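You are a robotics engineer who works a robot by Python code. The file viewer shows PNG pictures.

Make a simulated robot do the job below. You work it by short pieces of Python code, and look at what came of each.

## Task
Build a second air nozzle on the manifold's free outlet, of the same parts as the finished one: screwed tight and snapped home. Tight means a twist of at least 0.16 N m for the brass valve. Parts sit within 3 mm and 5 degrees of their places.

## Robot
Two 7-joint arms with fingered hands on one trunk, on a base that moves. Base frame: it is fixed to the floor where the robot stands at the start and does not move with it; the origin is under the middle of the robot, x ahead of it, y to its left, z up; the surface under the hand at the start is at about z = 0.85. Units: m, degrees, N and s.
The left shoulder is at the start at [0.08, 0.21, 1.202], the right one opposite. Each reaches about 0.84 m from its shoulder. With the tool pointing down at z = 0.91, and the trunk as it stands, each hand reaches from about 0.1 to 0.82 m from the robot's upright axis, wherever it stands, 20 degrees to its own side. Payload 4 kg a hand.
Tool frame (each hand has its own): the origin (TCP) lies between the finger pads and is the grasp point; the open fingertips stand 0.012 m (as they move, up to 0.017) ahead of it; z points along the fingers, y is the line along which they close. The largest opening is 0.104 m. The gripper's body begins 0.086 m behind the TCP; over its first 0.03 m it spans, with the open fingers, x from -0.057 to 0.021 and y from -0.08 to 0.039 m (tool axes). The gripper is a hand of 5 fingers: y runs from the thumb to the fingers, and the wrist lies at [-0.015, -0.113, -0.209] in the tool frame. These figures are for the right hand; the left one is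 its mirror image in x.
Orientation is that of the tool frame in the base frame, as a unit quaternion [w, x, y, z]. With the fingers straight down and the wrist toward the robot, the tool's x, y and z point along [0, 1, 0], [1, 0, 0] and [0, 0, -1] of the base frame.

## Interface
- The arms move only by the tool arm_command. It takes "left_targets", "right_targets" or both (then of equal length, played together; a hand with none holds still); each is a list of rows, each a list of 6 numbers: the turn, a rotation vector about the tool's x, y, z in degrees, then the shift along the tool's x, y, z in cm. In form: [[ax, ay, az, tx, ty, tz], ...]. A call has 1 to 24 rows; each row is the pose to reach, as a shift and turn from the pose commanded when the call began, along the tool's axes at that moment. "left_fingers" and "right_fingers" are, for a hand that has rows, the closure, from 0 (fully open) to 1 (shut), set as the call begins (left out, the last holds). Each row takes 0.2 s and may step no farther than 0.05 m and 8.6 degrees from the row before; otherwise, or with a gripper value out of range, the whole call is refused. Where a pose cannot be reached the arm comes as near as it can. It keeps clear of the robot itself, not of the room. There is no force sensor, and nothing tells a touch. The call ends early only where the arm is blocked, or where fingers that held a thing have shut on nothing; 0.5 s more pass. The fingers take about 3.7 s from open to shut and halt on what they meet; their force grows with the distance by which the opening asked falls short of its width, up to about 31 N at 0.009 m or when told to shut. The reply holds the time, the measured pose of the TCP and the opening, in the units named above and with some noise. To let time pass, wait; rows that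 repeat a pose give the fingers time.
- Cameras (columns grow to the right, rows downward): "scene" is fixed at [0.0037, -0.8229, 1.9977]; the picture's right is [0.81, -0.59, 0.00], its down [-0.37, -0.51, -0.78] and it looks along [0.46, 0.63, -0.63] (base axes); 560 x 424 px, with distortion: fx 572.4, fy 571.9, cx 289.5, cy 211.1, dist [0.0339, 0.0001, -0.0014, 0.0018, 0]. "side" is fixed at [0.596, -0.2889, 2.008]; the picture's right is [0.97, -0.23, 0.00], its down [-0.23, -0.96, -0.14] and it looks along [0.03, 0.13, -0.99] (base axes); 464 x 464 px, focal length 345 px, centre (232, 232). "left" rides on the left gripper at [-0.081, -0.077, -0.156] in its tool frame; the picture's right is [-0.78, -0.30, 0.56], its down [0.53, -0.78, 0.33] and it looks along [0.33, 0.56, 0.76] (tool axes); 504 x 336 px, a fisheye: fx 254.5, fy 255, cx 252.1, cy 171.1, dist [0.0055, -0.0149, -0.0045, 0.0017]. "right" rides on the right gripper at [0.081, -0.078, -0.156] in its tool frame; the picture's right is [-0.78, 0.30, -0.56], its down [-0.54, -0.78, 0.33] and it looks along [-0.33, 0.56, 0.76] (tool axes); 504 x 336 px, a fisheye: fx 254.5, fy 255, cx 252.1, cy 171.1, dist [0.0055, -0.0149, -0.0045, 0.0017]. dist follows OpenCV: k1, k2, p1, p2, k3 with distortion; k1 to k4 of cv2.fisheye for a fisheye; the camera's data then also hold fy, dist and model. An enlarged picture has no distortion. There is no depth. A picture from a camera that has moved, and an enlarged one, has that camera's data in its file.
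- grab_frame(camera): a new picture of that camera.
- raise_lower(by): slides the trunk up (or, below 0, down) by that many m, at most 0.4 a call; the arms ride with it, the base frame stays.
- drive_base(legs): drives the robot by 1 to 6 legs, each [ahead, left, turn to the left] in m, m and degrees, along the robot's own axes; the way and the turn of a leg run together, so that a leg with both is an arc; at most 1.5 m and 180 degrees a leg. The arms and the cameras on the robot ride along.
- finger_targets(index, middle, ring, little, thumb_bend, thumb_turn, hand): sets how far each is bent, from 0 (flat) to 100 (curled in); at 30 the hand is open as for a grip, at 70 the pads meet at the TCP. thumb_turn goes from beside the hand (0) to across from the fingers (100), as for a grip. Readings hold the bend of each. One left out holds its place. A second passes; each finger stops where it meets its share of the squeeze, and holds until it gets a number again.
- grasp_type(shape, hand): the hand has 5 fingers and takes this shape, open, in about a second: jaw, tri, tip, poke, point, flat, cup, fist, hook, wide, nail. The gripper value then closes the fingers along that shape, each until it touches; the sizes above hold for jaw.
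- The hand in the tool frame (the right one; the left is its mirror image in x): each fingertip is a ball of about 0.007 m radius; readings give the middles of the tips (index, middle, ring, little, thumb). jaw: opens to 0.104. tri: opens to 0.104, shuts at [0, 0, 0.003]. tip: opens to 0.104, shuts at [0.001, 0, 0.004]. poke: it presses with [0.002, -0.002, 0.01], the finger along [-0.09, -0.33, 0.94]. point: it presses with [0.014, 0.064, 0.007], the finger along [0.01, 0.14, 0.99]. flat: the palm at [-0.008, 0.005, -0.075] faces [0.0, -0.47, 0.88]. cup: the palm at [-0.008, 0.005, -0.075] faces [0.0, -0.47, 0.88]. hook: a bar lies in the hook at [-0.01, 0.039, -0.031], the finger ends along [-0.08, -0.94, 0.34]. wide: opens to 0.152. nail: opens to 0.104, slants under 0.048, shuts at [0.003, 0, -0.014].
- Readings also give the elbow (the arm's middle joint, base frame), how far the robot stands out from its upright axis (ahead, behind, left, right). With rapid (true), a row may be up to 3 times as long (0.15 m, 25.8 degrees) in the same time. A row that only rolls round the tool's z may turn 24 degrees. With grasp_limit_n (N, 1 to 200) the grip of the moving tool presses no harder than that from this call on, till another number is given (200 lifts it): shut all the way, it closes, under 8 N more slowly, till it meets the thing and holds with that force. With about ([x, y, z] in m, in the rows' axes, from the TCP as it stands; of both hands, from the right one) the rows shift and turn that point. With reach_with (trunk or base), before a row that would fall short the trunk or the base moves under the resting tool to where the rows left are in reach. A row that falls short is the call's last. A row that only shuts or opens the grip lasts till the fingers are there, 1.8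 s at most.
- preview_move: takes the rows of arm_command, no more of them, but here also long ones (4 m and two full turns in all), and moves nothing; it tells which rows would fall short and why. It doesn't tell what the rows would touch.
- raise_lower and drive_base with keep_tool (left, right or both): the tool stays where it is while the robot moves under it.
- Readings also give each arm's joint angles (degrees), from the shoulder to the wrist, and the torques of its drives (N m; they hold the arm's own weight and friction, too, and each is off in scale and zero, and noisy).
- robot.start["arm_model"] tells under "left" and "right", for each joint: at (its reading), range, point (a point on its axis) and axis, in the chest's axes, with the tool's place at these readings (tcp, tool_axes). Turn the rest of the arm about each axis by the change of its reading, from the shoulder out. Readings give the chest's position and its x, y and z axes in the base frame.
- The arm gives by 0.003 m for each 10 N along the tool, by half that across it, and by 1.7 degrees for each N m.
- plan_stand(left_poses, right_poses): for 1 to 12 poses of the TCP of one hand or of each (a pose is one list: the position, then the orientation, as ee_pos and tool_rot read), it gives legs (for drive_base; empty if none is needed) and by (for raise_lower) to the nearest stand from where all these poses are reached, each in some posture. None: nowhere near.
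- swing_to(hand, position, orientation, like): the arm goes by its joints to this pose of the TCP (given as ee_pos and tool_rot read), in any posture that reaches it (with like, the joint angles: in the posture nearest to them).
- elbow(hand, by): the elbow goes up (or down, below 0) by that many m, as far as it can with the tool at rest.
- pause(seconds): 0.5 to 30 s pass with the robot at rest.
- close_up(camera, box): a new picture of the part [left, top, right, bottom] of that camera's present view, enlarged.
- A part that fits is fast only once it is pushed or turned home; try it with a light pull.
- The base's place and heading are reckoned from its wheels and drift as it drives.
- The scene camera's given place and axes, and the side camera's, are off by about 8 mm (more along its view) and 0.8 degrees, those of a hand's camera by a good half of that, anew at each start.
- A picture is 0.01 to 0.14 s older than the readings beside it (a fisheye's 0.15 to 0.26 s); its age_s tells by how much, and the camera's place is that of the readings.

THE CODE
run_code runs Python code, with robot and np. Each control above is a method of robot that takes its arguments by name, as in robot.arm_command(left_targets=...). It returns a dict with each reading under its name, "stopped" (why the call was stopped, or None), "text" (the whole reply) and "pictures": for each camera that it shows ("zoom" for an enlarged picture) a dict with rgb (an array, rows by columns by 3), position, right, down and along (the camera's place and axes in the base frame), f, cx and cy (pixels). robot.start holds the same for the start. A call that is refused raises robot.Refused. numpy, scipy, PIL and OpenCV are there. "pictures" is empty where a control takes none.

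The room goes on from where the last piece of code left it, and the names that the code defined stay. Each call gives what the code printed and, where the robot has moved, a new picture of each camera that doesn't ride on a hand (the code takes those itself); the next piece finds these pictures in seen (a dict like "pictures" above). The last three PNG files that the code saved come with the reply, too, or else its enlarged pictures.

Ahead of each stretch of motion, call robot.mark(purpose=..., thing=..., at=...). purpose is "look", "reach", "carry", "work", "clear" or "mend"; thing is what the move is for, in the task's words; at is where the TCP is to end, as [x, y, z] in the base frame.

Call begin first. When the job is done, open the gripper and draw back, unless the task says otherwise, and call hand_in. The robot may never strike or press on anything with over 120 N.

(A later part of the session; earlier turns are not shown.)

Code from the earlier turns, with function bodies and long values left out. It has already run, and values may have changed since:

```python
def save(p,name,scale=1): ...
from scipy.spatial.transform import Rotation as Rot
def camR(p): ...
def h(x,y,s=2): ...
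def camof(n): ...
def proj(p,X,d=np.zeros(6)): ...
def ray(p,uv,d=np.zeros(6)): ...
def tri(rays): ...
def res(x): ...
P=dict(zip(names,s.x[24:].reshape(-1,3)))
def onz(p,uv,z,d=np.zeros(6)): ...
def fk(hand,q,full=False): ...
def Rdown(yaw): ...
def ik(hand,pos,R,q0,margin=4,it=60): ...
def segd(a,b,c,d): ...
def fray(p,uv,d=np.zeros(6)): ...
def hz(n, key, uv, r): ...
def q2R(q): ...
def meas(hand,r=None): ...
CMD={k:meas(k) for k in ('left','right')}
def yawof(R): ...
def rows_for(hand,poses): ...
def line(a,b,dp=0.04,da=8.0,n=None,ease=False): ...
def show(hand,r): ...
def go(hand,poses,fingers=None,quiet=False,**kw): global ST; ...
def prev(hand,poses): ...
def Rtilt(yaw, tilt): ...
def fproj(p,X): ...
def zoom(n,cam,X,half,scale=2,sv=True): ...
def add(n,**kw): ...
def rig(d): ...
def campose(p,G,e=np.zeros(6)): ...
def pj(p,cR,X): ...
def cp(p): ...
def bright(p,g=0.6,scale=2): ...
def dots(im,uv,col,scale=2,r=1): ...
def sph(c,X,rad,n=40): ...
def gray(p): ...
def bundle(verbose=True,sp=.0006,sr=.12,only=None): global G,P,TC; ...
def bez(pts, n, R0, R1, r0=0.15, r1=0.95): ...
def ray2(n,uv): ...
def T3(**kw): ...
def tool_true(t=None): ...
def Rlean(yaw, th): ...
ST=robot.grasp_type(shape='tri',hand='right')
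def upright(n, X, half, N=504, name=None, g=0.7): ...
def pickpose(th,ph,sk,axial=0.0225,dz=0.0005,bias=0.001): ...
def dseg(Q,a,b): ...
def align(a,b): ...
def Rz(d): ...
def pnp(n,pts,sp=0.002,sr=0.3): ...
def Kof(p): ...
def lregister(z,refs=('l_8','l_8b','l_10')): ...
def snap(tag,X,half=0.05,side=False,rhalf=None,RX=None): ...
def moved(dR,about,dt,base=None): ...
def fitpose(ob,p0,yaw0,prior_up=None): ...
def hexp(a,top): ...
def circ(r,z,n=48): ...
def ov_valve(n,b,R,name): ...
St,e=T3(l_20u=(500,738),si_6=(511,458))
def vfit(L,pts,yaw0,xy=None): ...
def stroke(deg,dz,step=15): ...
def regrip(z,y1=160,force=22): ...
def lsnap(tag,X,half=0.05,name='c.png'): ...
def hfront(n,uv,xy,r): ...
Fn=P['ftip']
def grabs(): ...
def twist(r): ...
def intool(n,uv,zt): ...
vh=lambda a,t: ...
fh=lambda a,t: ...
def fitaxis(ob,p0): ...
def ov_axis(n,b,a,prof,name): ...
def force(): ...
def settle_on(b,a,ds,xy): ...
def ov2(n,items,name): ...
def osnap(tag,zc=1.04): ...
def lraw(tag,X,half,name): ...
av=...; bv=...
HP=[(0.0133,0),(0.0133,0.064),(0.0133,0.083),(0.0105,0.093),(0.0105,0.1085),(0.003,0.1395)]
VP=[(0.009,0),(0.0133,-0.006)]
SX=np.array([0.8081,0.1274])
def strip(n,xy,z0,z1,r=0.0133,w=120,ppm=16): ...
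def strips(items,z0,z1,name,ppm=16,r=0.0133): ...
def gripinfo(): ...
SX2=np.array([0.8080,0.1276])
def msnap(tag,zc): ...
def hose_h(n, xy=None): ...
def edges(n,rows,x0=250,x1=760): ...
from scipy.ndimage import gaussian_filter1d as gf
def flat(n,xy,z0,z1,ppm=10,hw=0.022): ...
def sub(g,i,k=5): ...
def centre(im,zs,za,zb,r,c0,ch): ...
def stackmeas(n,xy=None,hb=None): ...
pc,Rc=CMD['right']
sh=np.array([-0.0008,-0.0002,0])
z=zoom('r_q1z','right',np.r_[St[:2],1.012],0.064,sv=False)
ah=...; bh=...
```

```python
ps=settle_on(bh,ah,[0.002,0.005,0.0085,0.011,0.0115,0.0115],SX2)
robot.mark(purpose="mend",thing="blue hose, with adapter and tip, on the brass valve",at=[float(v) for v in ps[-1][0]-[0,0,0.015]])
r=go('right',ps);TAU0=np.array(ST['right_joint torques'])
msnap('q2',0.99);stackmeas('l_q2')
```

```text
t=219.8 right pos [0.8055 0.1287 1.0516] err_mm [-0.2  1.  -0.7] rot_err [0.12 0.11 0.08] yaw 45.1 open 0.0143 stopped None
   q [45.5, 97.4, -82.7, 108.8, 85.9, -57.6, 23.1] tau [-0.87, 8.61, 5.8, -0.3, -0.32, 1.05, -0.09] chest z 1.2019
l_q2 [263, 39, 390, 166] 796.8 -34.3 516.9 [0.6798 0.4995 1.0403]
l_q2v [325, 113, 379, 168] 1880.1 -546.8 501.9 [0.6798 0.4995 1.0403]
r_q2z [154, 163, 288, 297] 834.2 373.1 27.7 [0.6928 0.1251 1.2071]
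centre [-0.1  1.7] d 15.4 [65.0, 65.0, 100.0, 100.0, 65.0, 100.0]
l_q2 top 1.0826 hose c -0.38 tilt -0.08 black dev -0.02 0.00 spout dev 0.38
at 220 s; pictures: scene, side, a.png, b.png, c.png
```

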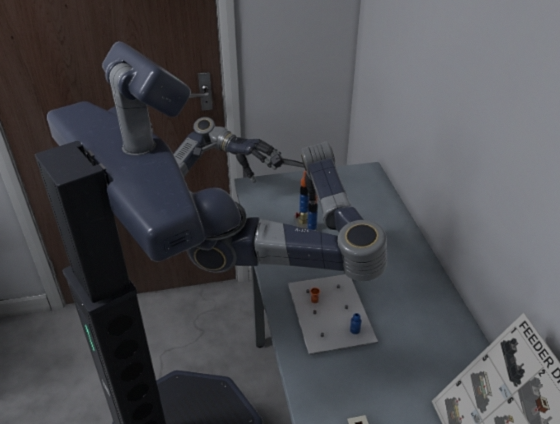

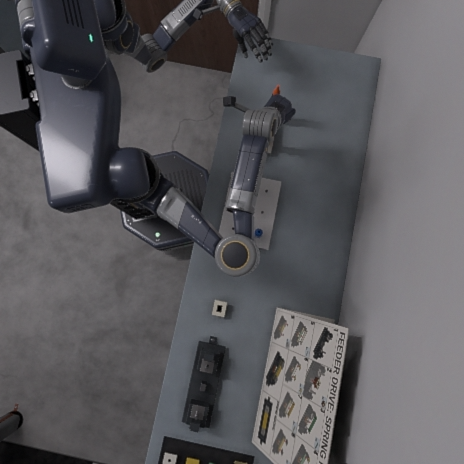

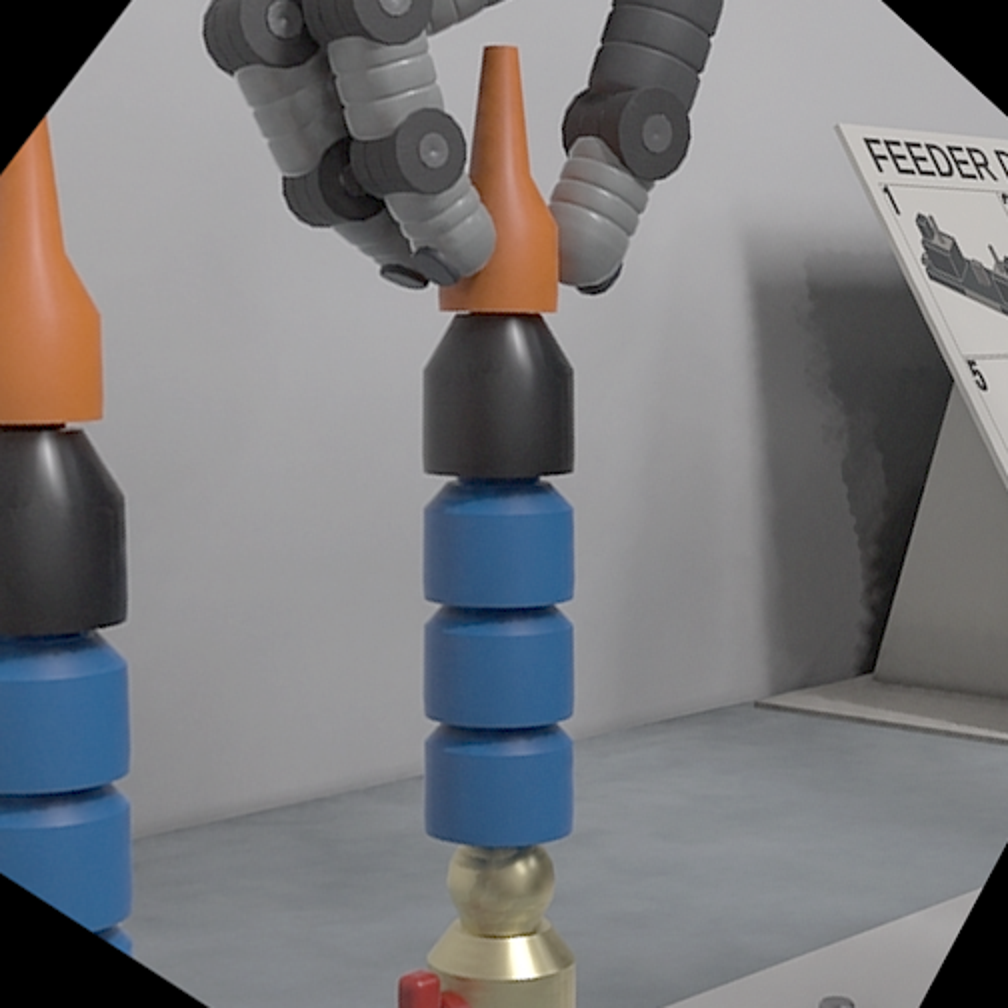

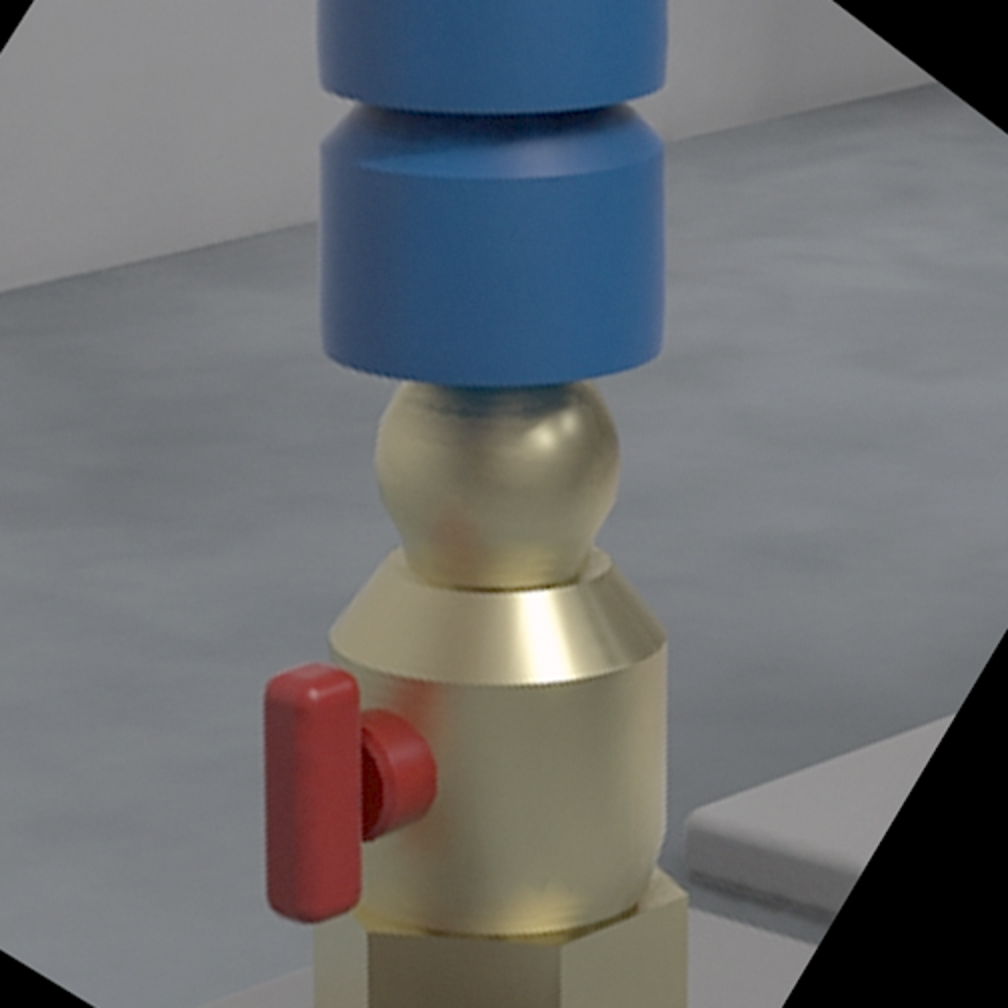

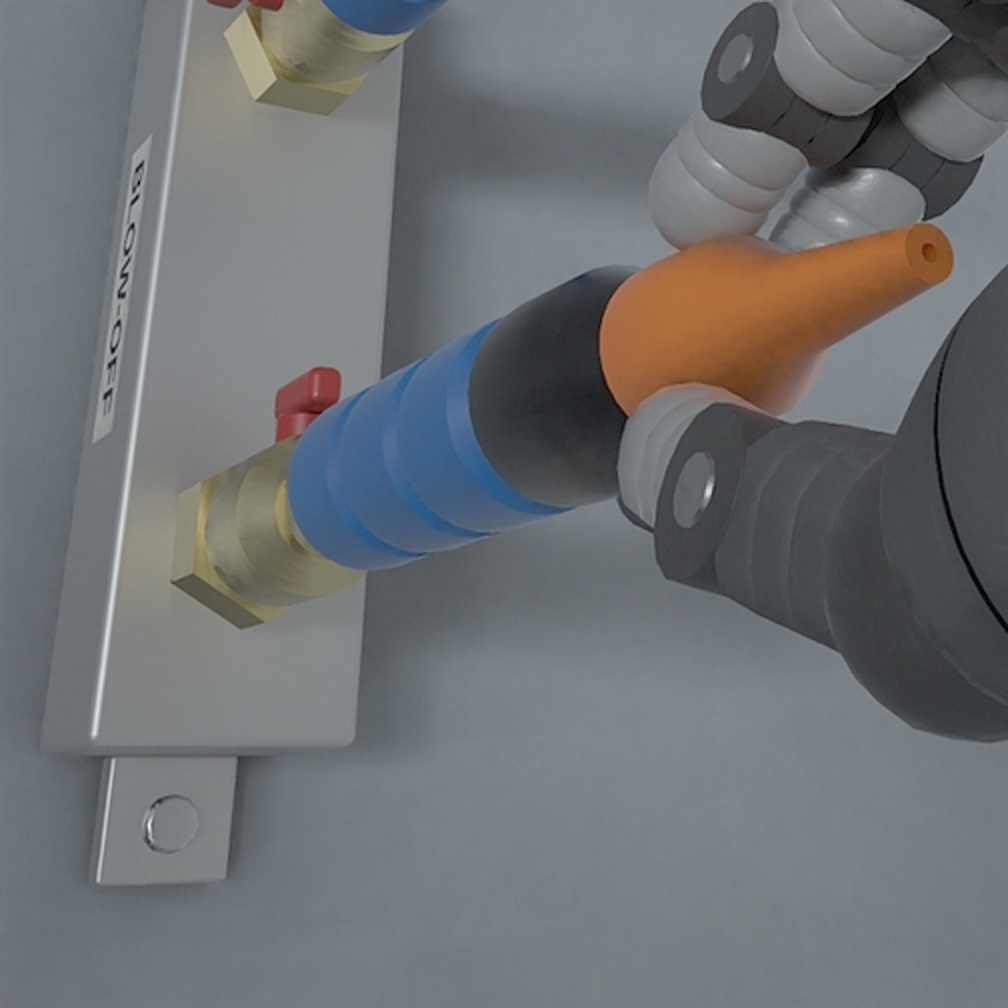

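```python
pc,Rc=CMD['right'];sh=np.array([-0.0002,-0.0001,0])
REST=pc+sh-[0,0,0.015]
def probe(tag):
    F=force()
    import io,contextlib
    with contextlib.redirect_stdout(io.StringIO()):
        lraw(tag,np.r_[St[:2],0.987],0.09,'a.png');lraw(tag+'v',np.r_[St[:2],0.93],0.04,None);lraw(tag+'t',np.r_[St[:2],1.035],0.043,'b.png')
        z=zoom('r_'+tag+'z','right',np.r_[St[:2],0.99],0.062,sv=False);bright(z).save('c.png')
    hh=hose_h('l_'+tag+'v');print('hose',hh[1]-29.0);stackmeas('l_'+tag);gripinfo();return F,hh[1]-29.0
r=go('right',[(pc+sh-[0,0,d],Rc) for d in (0.001,0.003,0.0065,0.010,0.013,0.0155,0.0172,0.018,0.018)])
probe('q3');
```

```text
t=221.8 right pos [0.8059 0.1278 1.0363] err_mm [0.4 0.2 2. ] rot_err [-0.09 -0.41 -0.04] yaw 45.0 open 0.0143 stopped None
   q [45.5, 95.5, -85.0, 109.5, 82.4, -56.1, 23.8] tau [-0.33, 8.25, 4.28, -0.22, -0.25, 0.68, -0.15] chest z 1.2019
force by hand [ 0.1 -0.6 -3.1]
hose 0.7100000000000009
l_q3 top 1.0672 hose c -0.65 tilt 0.05 black dev -0.04 -0.04 spout dev 0.25
centre [-0.1  1.5] d 15.5 [65.0, 65.0, 100.0, 100.0, 65.0, 100.0]
at 222 s; pictures: scene, side, a.png, b.png, c.png
```

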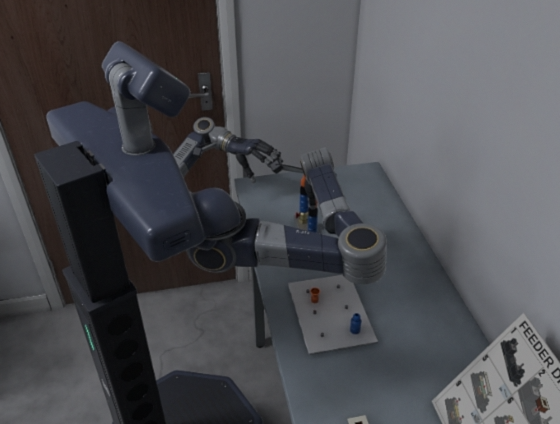

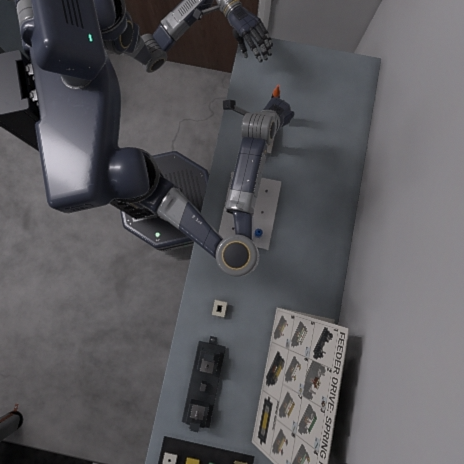

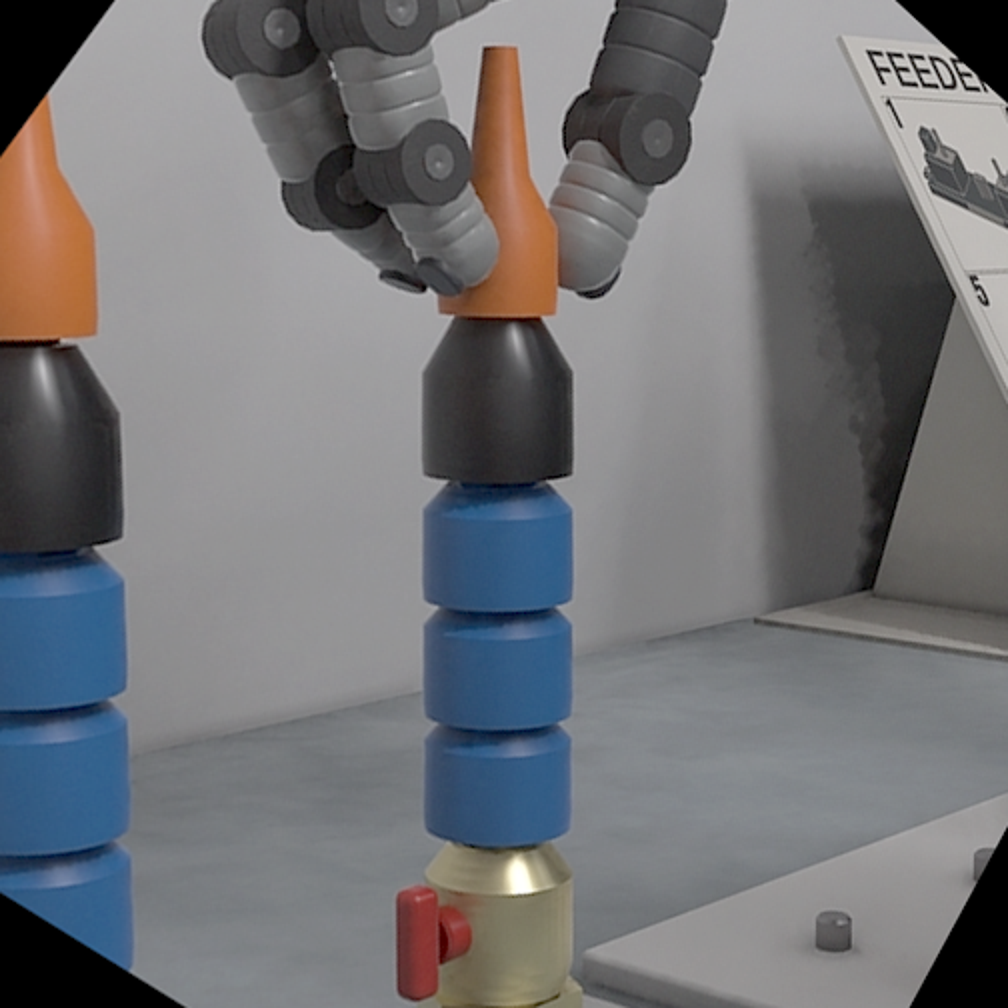

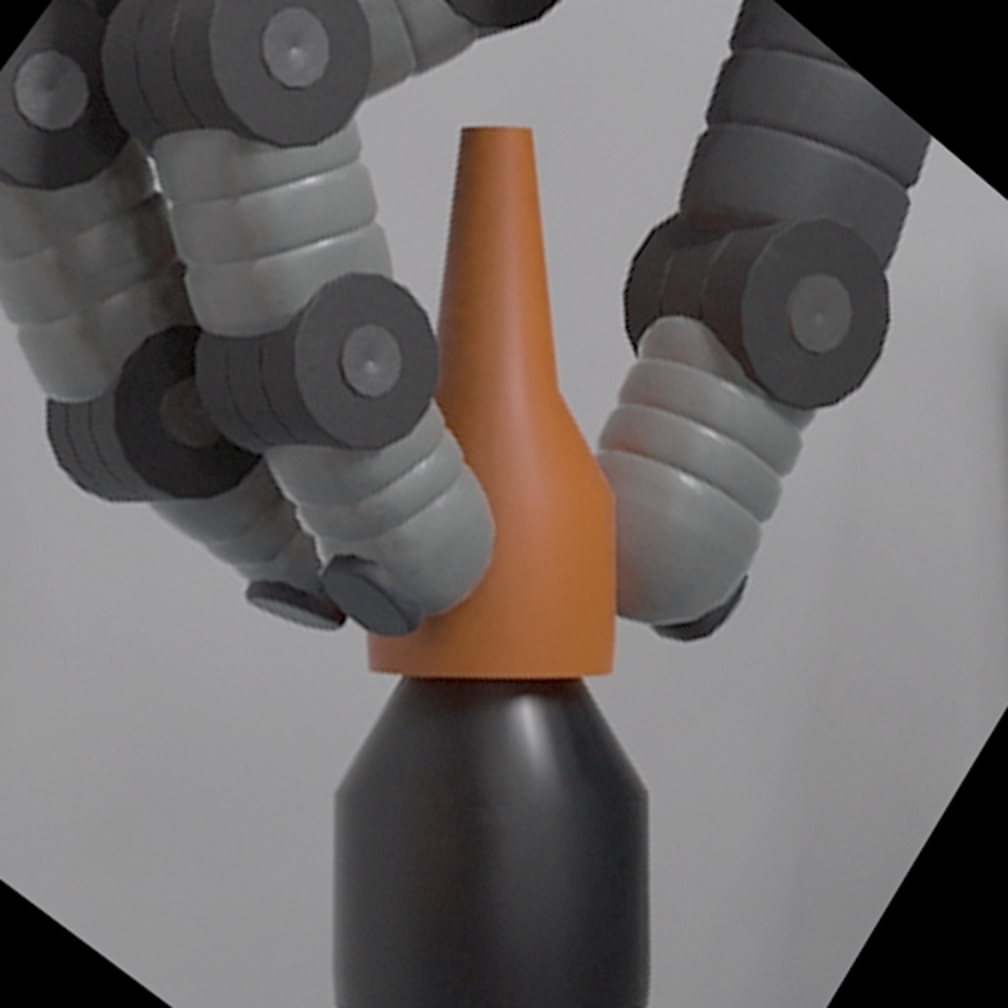

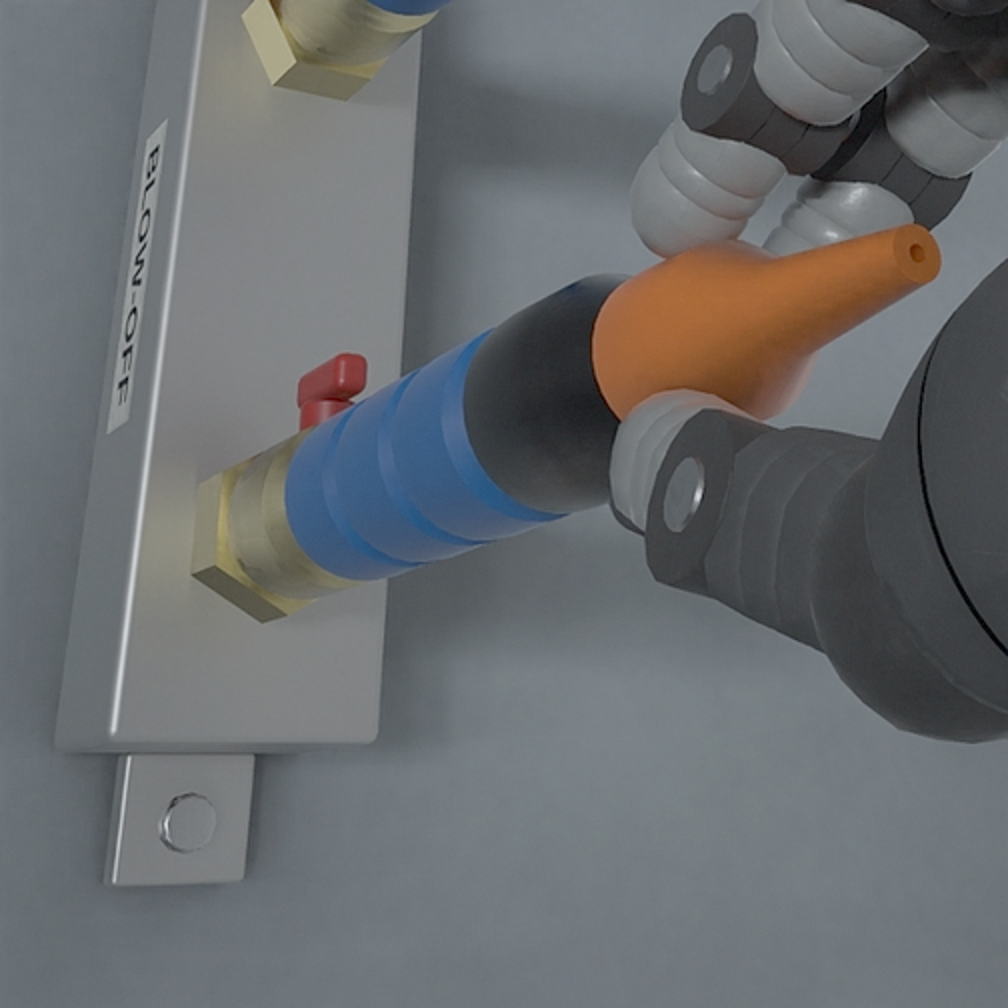

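```python
for tag in ('q4','q5'):
    pc,Rc=CMD['right']
    r=go('right',[(pc-[0,0,d],Rc) for d in (0.0013,0.0025,0.0025,0.0025)])
    probe(tag)
```

```text
t=222.7 right pos [0.8059 0.1285 1.0355] err_mm [0.4 0.9 3.7] rot_err [ 0.01 -0.46 -0.04] yaw 45.0 open 0.0144 stopped None
   q [45.5, 95.3, -85.2, 109.6, 82.1, -55.9, 23.9] tau [-1.1, 8.07, 2.97, 0.38, -0.02, 0.29, -0.14] chest z 1.2025
force by hand [-0.7  0.1 -6.5]
hose -0.030000000000001137
l_q4 top 1.0664 hose c -0.49 tilt -0.17 black dev -0.03 -0.03 spout dev 0.26
centre [-0.1  1.5] d 15.5 [65.0, 65.0, 100.0, 100.0, 65.0, 100.0]
t=223.6 right pos [0.805  0.1289 1.0337] err_mm [-0.5  1.3  4.4] rot_err [ 0.12 -0.5  -0.04] yaw 45.0 open 0.0146 stopped None
   q [45.5, 95.1, -85.4, 109.6, 81.7, -55.8, 24.0] tau [-1.11, 7.57, 2.19, 0.4, 0.05, -0.01, -0.14] chest z 1.2025
force by hand [-0.8  0.1 -8.8]
hose -0.030000000000001137
l_q5 top 1.0664 hose c -0.52 tilt -0.16 black dev -0.04 -0.05 spout dev 0.24
centre [-0.2  1.4] d 15.5 [65.0, 66.0, 100.0, 100.0, 65.0, 100.0]
at 224 s; pictures: scene, side, a.png, b.png, c.png
```

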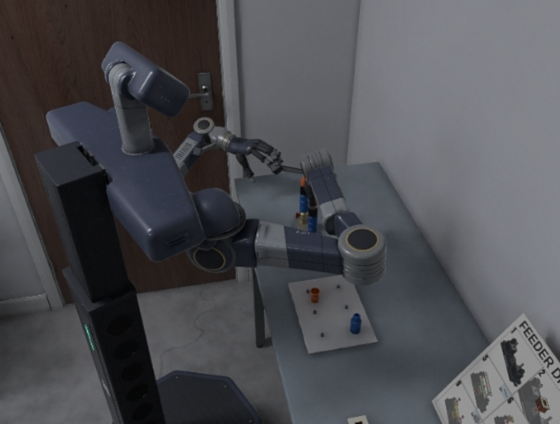

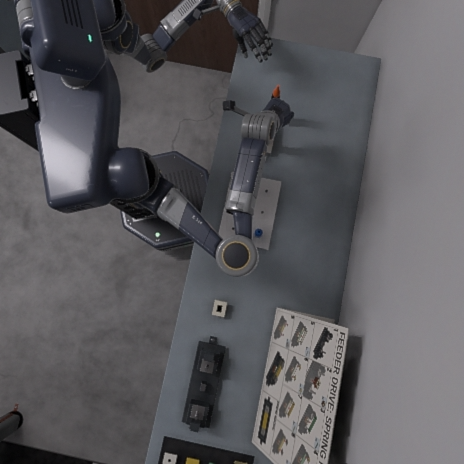

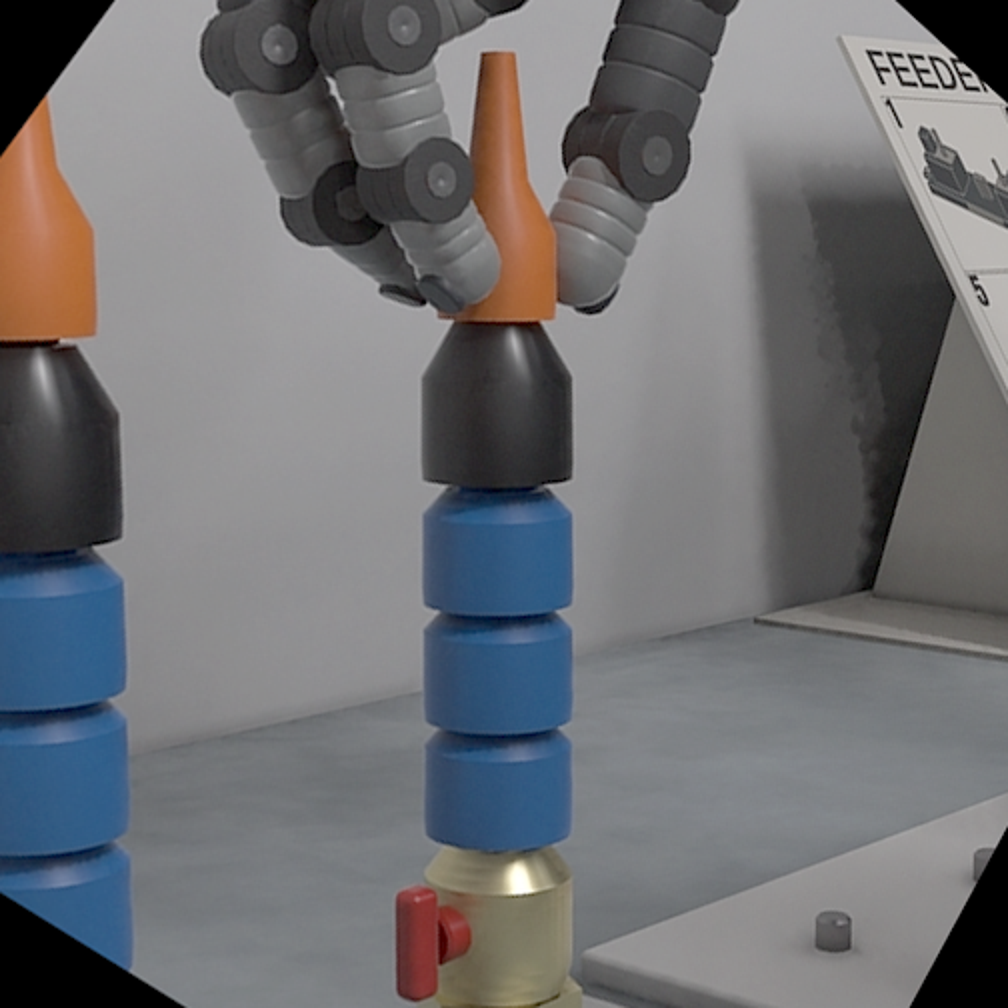

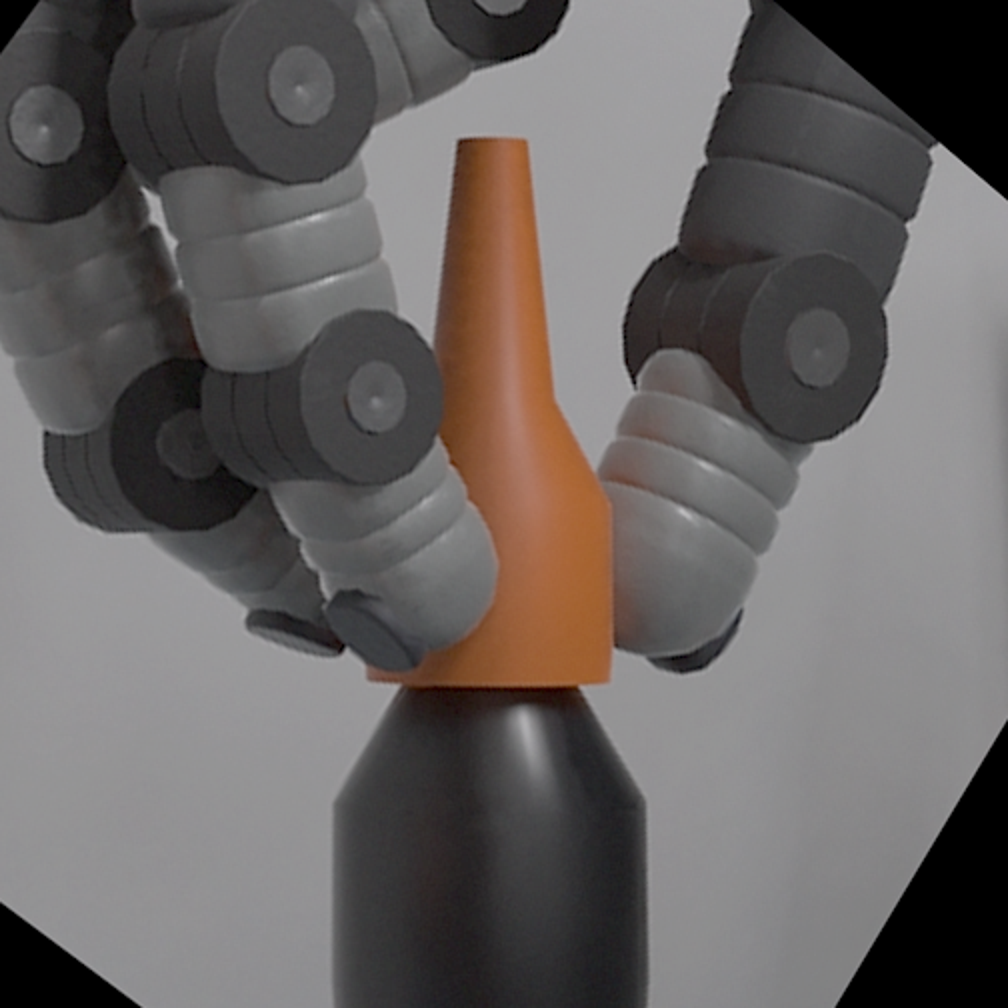

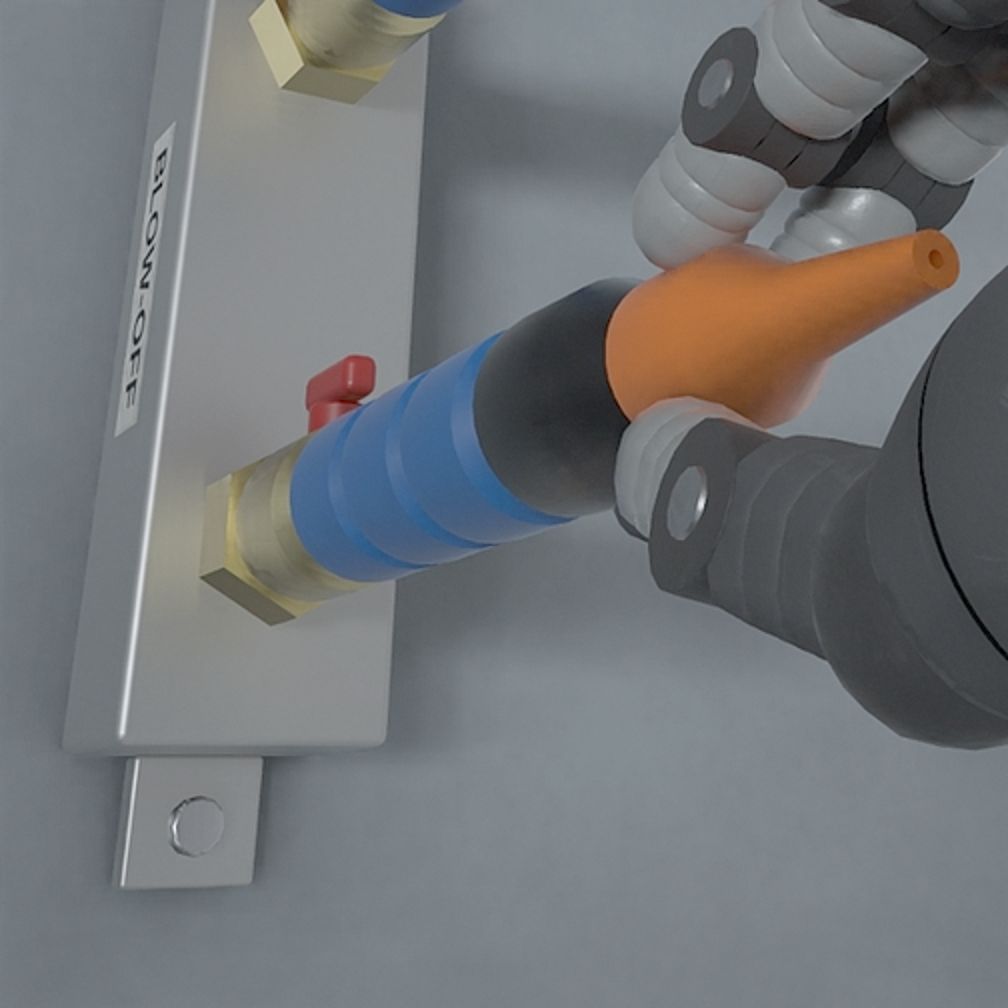

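```python
def Rside(az,pitch):
    a,p=np.radians([az,pitch]);z=np.array([np.cos(p)*np.cos(a),np.cos(p)*np.sin(a),-np.sin(p)]);y=np.array([-np.sin(a),np.cos(a),0]);return np.array([np.cross(y,z),y,z]).T
pl,Rl=CMD['left'];LHOME=(pl.copy(),Rl.copy());print(pl,Rl.round(2))
def hullpts(hand,p,R,op=0.05):
    s=1 if hand=='right' else -1
    pts=[[s*x,y,z] for x in np.linspace(-.058,.024,5) for y,z in [(op/2+.016,0.01),(op/2+.028,-.03),(op/2+.03,-.05),(.045,-.075),(.039,-.1),(0,-.129),(-.08,-.116),(-.06,-.07),(-op/2-.03,-.03),(-op/2-.016,.01),(-.06,-.18),(-.12,-.16)]]
    pts+=[[s*(.081+dx),-.078+dy,-.156+dz] for dx in(-.02,.02) for dy in(-.02,.02) for dz in(-.025,.01)]
    return p+np.array(pts)@R.T
for az,pi in ((-50,5),(-50,12),(-45,5),(-55,8)):
    RL=Rside(az,pi);GL=np.r_[SX,1.0005];pre=GL-0.045*RL[:,2]
    pth=bez([pl,[0.76,0.36,1.0],GL-0.17*RL[:,2],GL-0.09*RL[:,2],pre],20,Rl,RL,r0=0.0,r1=0.8)
    dn=min((np.linalg.norm(hullpts('left',p,R)[:,:2]-Fn[:2],axis=1)+10*(hullpts('left',p,R)[:,2]>1.085)).min() for p,R in pth+[(GL,RL)])-0.0133
    H=hullpts('right',*CMD['right'],op=0.015);dr=min(np.linalg.norm(hullpts('left',p,R)[:,None]-H[None],axis=2).min() for p,R in pth)
    print(az,pi,'rot',np.degrees(Rot.from_matrix(RL@Rl.T).magnitude()).round(),'clear nozzle %.3f right %.3f'%(dn,dr))
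    prev('left',pth+[(GL-0.02*RL[:,2],RL),(GL,RL)])
```

```text
[0.8168 0.3776 0.9841] [[ 0.93  0.26  0.26]
 [ 0.37 -0.66 -0.66]
 [-0.    0.71 -0.71]]
-50 5 rot 105.0 clear nozzle 0.022 right 0.019
left hand would fall short: row 15 (row 15: the arm would meet the robot's body; short by 0.006 m and 3.0 degrees; another posture of the arm reaches the last pose; with reach_with the robot looks for a place from which the rows are in reach)
left fingertips at the last pose, as now bent (base frame): [[0.854, 0.163, 1.007], [0.854, 0.164, 0.99], [0.852, 0.169, 0.974], [0.837, 0.182, 0.96], [0.763, 0.089, 1.001]]
-50 12 rot 104.0 clear nozzle 0.022 right 0.019
left hand would fall short: row 15 (row 15: the arm would meet the robot's body; short by 0.013 m and 6.0 degrees; another posture of the arm reaches the last pose; with reach_with the robot looks for a place from which the rows are in reach)
left fingertips at the last pose, as now bent (base frame): [[0.854, 0.162, 1.007], [0.854, 0.165, 0.99], [0.85, 0.171, 0.974], [0.833, 0.186, 0.963], [0.763, 0.089, 1.001]]
-45 5 rot 107.0 clear nozzle 0.027 right 0.019
every row is in reach
left fingertips at the last pose, as now bent (base frame): [[0.851, 0.167, 1.007], [0.851, 0.168, 0.99], [0.848, 0.172, 0.974], [0.832, 0.185, 0.96], [0.767, 0.085, 1.001]]
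-55 8 rot 102.0 clear nozzle 0.018 right 0.019
left hand would fall short: row 16 (row 16: the arm would meet the robot's body; short by 0.006 m and 3.0 degrees; another posture of the arm reaches the last pose; with reach_with the robot looks for a place from which the rows are in reach)
left fingertips at the last pose, as now bent (base frame): [[0.857, 0.158, 1.007], [0.857, 0.16, 0.99], [0.854, 0.166, 0.974], [0.84, 0.181, 0.962], [0.76, 0.093, 1.001]]
at 224 s; pictures: scene, side
```

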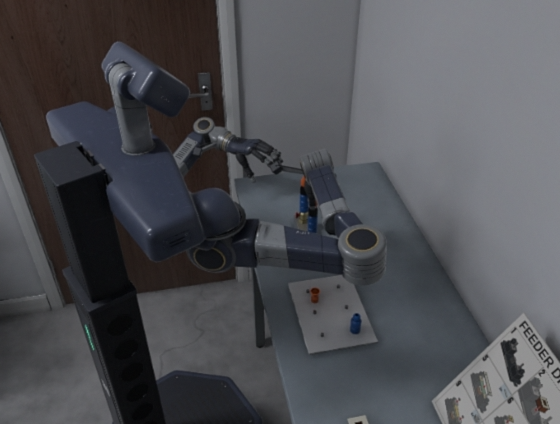

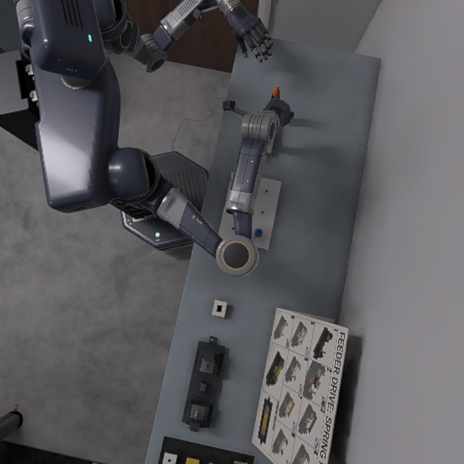

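```python
import io,contextlib
def qprev(hand,p):
    with contextlib.redirect_stdout(io.StringIO()): return prev(hand,p)['text'].split('\n')[0][:110]
def lpath(az,pi,back=0.15):
    RL=Rside(az,pi);GL=np.r_[SX,1.0005];pre=GL-0.04*RL[:,2]
    return bez([pl,[0.775,0.35,0.995],GL-back*RL[:,2]+[0.0,0.02,0],GL-0.085*RL[:,2],pre],19,Rl,RL,r0=0.0,r1=0.75),GL,RL
for az,pi in ((-45,5),(-45,0),(-45,10),(-40,5),(-40,0),(-35,3),(-48,2)):
    pth,GL,RL=lpath(az,pi)
    dn=[(np.linalg.norm(hullpts('left',p,R)[:,:2]-Fn[:2],axis=1)+10*(hullpts('left',p,R)[:,2]>1.085)).min()-0.0133 for p,R in pth+[(GL,RL)]]
    camr=CMD['right'][0]+CMD['right'][1]@[.081,-.078,-.156]
    dc=min(np.linalg.norm(p+R@[-.081,-.077,-.156]-camr) for p,R in pth+[(GL,RL)])
    print(az,pi,'nozzle %.3f at %d cam %.3f'%(min(dn),np.argmin(dn),dc),qprev('left',pth+[(GL-0.02*RL[:,2],RL),(GL,RL),(GL+[0,0,0.01],RL)]))
```

```text
-45 5 nozzle 0.027 at 19 cam 0.112 every row is in reach
-45 0 nozzle 0.028 at 19 cam 0.127 left hand would fall short: row 14, 15, 16, 17, 18, 19, 20, 21, 22 (row 14: the arm would meet the robot's bod
-45 10 nozzle 0.027 at 19 cam 0.097 left hand would fall short: row 13 (row 13: the arm would meet the robot's body; short by 0.016 m and 8.0 degr
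-40 5 nozzle 0.031 at 19 cam 0.107 left hand would fall short: row 13, 14, 15, 16, 17, 18, 19, 20, 21, 22 (row 13: the arm would meet the robot's
-40 0 nozzle 0.031 at 19 cam 0.123 left hand would fall short: row 13, 14, 15, 16, 17, 18, 19, 20, 21, 22 (row 13: the arm would meet the robot's
-35 3 nozzle 0.033 at 19 cam 0.110 left hand would fall short: row 12, 13, 14, 15, 16, 17, 18, 19, 20, 21, 22 (row 12: the arm would meet the rob
-48 2 nozzle 0.024 at 19 cam 0.124 every row is in reach
at 224 s; pictures: scene, side
```

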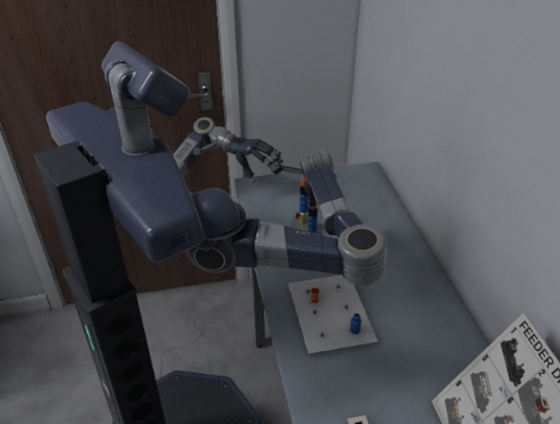

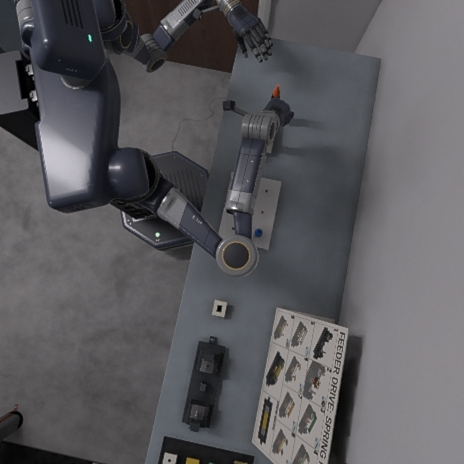

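```python
def lpath(az,pi,back=0.12,r1=0.85):
    RL=Rside(az,pi);GL=np.r_[SX,1.0005];pre=GL-0.035*RL[:,2]
    return bez([pl,[0.775,0.345,0.995],GL-back*RL[:,2]+[0.01,0.025,0],GL-0.07*RL[:,2],pre],18,Rl,RL,r0=0.0,r1=r1),GL,RL
for az in (-46,-50,-54):
  for pi in (-3,0,3,6):
    pth,GL,RL=lpath(az,pi)
    dn=[(np.linalg.norm(hullpts('left',p,R)[:,:2]-Fn[:2],axis=1)+10*(hullpts('left',p,R)[:,2]>1.085)).min()-0.0133 for p,R in pth+[(GL,RL)]]
    print(az,pi,'nozzle %.3f at %d'%(min(dn),np.argmin(dn)),qprev('left',pth+[(GL-0.02*RL[:,2],RL),(GL,RL),(GL+[0,0,0.01],RL)])[:70])
```

```text
-46 -3 nozzle 0.021 at 11 left hand would fall short: row 14, 15, 16, 17, 18, 19, 20, 21 (row 14
-46 0 nozzle 0.023 at 11 left hand would fall short: row 14, 15, 16, 17, 18, 19, 20, 21 (row 14
-46 3 nozzle 0.025 at 11 every row is in reach
-46 6 nozzle 0.026 at 11 left hand would fall short: row 14 (row 14: the arm would meet the rob
-50 -3 nozzle 0.017 at 11 left hand would fall short: row 15, 16, 17, 18, 19, 20, 21 (row 15: th
-50 0 nozzle 0.018 at 11 every row is in reach
-50 3 nozzle 0.020 at 11 left hand would fall short: row 15 (row 15: the arm would meet the rob
-50 6 nozzle 0.021 at 11 left hand would fall short: row 14 (row 14: the arm would meet the rob
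-54 -3 nozzle 0.012 at 11 every row is in reach
-54 0 nozzle 0.014 at 11 every row is in reach
-54 3 nozzle 0.015 at 11 left hand would fall short: row 15 (row 15: the arm would meet the rob
-54 6 nozzle 0.017 at 11 left hand would fall short: row 15 (row 15: the arm would meet the rob
at 224 s; pictures: scene, side
```

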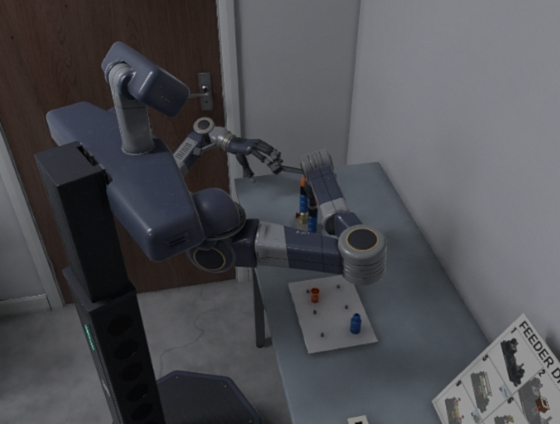

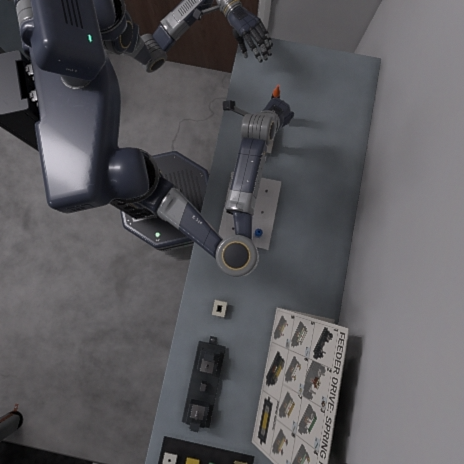

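```python
def conc(n):
    im,zs,us=flat(n,SX,0.895,0.965)
    def edge(za,zb,side,f):
        m=(zs>za)&(zs<zb);l=f(im[m]).mean(0);g=gf(l,1.2,order=1)*(-side);a=int(220+side*133-25);a+=np.argmax(g[a:a+50]);return sub(g,a)/10-22
    blue=lambda x:-x[...,0];brass=lambda x:x[...,0]-x[...,2]
    hl,hr=edge(.931,.940,-1,blue),edge(.931,.940,1,blue);h2l,h2r=edge(.952,.961,-1,blue),edge(.952,.961,1,blue)
    vr=edge(.908,.917,1,brass)
    m=(zs>.905)&(zs<.915);l=(im[m][...,0]-im[m][...,1]).mean(0);g=gf(l,1.2,order=1);a=np.argmax(g[:80]);rl=sub(g,a)/10-22
    print('%-7s hose-valve edge %.2f  hose-handle %.2f  tilt %.2f'%(n,(hl+hr)/2-vr+13.3,(hl+hr)/2-rl-18.6,np.degrees(((h2l+h2r)-(hl+hr))/2/21)),hose_h(n)[1])
for n in ('l_44','l_45','l_m4','l_m5v','l_m7','l_n2v','l_n3v','l_n4v','l_n5v','l_n6v','l_n7v','l_p1v','l_q3v','l_q4v','l_q5v'): conc(n)
```

```text
l_44    hose-valve edge -0.07  hose-handle 0.23  tilt -0.10 29.05
l_45    hose-valve edge -0.08  hose-handle 0.24  tilt -0.05 29.07
l_m4    hose-valve edge -0.15  hose-handle 0.16  tilt -0.24 28.95
l_m5v   hose-valve edge 0.28  hose-handle 0.63  tilt 0.08 30.13
l_m7    hose-valve edge -0.24  hose-handle -0.00  tilt -0.11 30.14
l_n2v   hose-valve edge 0.06  hose-handle 0.42  tilt 0.13 29.98
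l_n3v   hose-valve edge -0.15  hose-handle 0.23  tilt -0.21 28.95
l_n4v   hose-valve edge -0.11  hose-handle 0.23  tilt -0.17 29.03
l_n5v   hose-valve edge -0.14  hose-handle 0.23  tilt -0.18 29.04
l_n6v   hose-valve edge -0.12  hose-handle 0.24  tilt -0.07 29.07
l_n7v   hose-valve edge -0.16  hose-handle 0.20  tilt -0.20 29.02
l_p1v   hose-valve edge -0.16  hose-handle 0.20  tilt -0.20 29.03
l_q3v   hose-valve edge -0.35  hose-handle 0.01  tilt 0.01 29.71
l_q4v   hose-valve edge -0.16  hose-handle 0.21  tilt -0.19 28.97
l_q5v   hose-valve edge -0.14  hose-handle 0.22  tilt -0.21 28.97
at 224 s; pictures: none, as the robot has not moved
```

```python
pc,Rc=CMD['right']
robot.mark(purpose="mend",thing="black adapter, to steady it while the orange tip is reseated",at=[float(SX[0]),float(SX[1]),1.0005])
r=go('right',[(pc+[0,0,d],Rc) for d in (0.002,0.004,0.0048)])
ST=robot.elbow(hand='left',by=0.07);print(ST['stopped'],ST['left_elbow'],ST['left_joint angles'],ST['left_ee_pos'])
ST=robot.grasp_type(shape='tip',hand='left');print(ST['left_fingertips'],ST['left_bend'],ST['left_ee_pos'])
probe('q6')
for az in (-42,-46,-50):
  for pi in (-3,0,3,6):
    pth,GL,RL=lpath(az,pi,0.135)
    dn=[(np.linalg.norm(hullpts('left',p,R)[:,:2]-Fn[:2],axis=1)+10*(hullpts('left',p,R)[:,2]>1.085)).min()-0.0133 for p,R in pth+[(GL,RL)]]
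    print(az,pi,'nozzle %.3f at %d'%(min(dn),np.argmin(dn)),qprev('left',pth+[(GL-0.02*RL[:,2],RL),(GL,RL),(GL+[0,0,0.01],RL)])[:70])
```

```text
t=224.4 right pos [0.8048 0.1283 1.0342] err_mm [-0.7  0.7  0.1] rot_err [ 0.06 -0.35 -0.19] yaw 44.8 open 0.0149 stopped None
   q [45.5, 95.3, -85.1, 109.6, 82.2, -56.2, 23.9] tau [-0.35, 9.01, 4.49, 0.57, -0.11, 0.53, -0.09] chest z 1.2024
None [0.4467, 0.619, 1.0011] [78.3, 48.1, -77.3, 87.9, 125.5, -68.2, -78.4] [0.8155, 0.3787, 0.9855]
[[-0.001, 0.0575, 0.0026], [0.0091, -0.0032, -0.0431], [0.0255, -0.0068, -0.0526], [0.0363, -0.0071, -0.0546], [0.0006, -0.0587, 0.0017]] [31.0, 90.0, 93.0, 92.0, 30.0, 97.0] [0.8156, 0.3784, 0.9856]
force by hand [-0.5 -0.3 -2.9]
hose 0.0
l_q6 top 1.0663 hose c -0.21 tilt -0.12 black dev -0.03 -0.04 spout dev 0.25
centre [-1.7  1.4] d 15.5 [65.0, 64.0, 100.0, 100.0, 65.0, 100.0]
-42 -3 nozzle 0.029 at 11 left hand would fall short: row 14, 15, 16, 17, 18, 19, 20, 21 (row 14
-42 0 nozzle 0.029 at 18 left hand would fall short: row 13, 14, 15, 16, 17, 18, 19, 20, 21 (ro
-42 3 nozzle 0.029 at 18 left hand would fall short: row 13, 14, 15, 16, 17, 18, 19, 20, 21 (ro
-42 6 nozzle 0.029 at 18 every row is in reach
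-46 -3 nozzle 0.024 at 11 left hand would fall short: row 14, 15, 16, 17, 18, 19, 20, 21 (row 14
-46 0 nozzle 0.026 at 12 left hand would fall short: row 14, 15, 16, 17, 18, 19, 20, 21 (row 14
-46 3 nozzle 0.026 at 18 every row is in reach
-46 6 nozzle 0.026 at 18 left hand would fall short: row 14 (row 14: the arm would meet the rob
-50 -3 nozzle 0.020 at 11 left hand would fall short: row 15, 16, 17, 18, 19, 20, 21 (row 15: th
-50 0 nozzle 0.021 at 12 every row is in reach
-50 3 nozzle 0.022 at 12 left hand would fall short: row 15 (row 15: the arm would meet the rob
-50 6 nozzle 0.022 at 18 left hand would fall short: row 14 (row 14: the arm would meet the rob
at 227 s; pictures: scene, side, a.png, b.png, c.png
```

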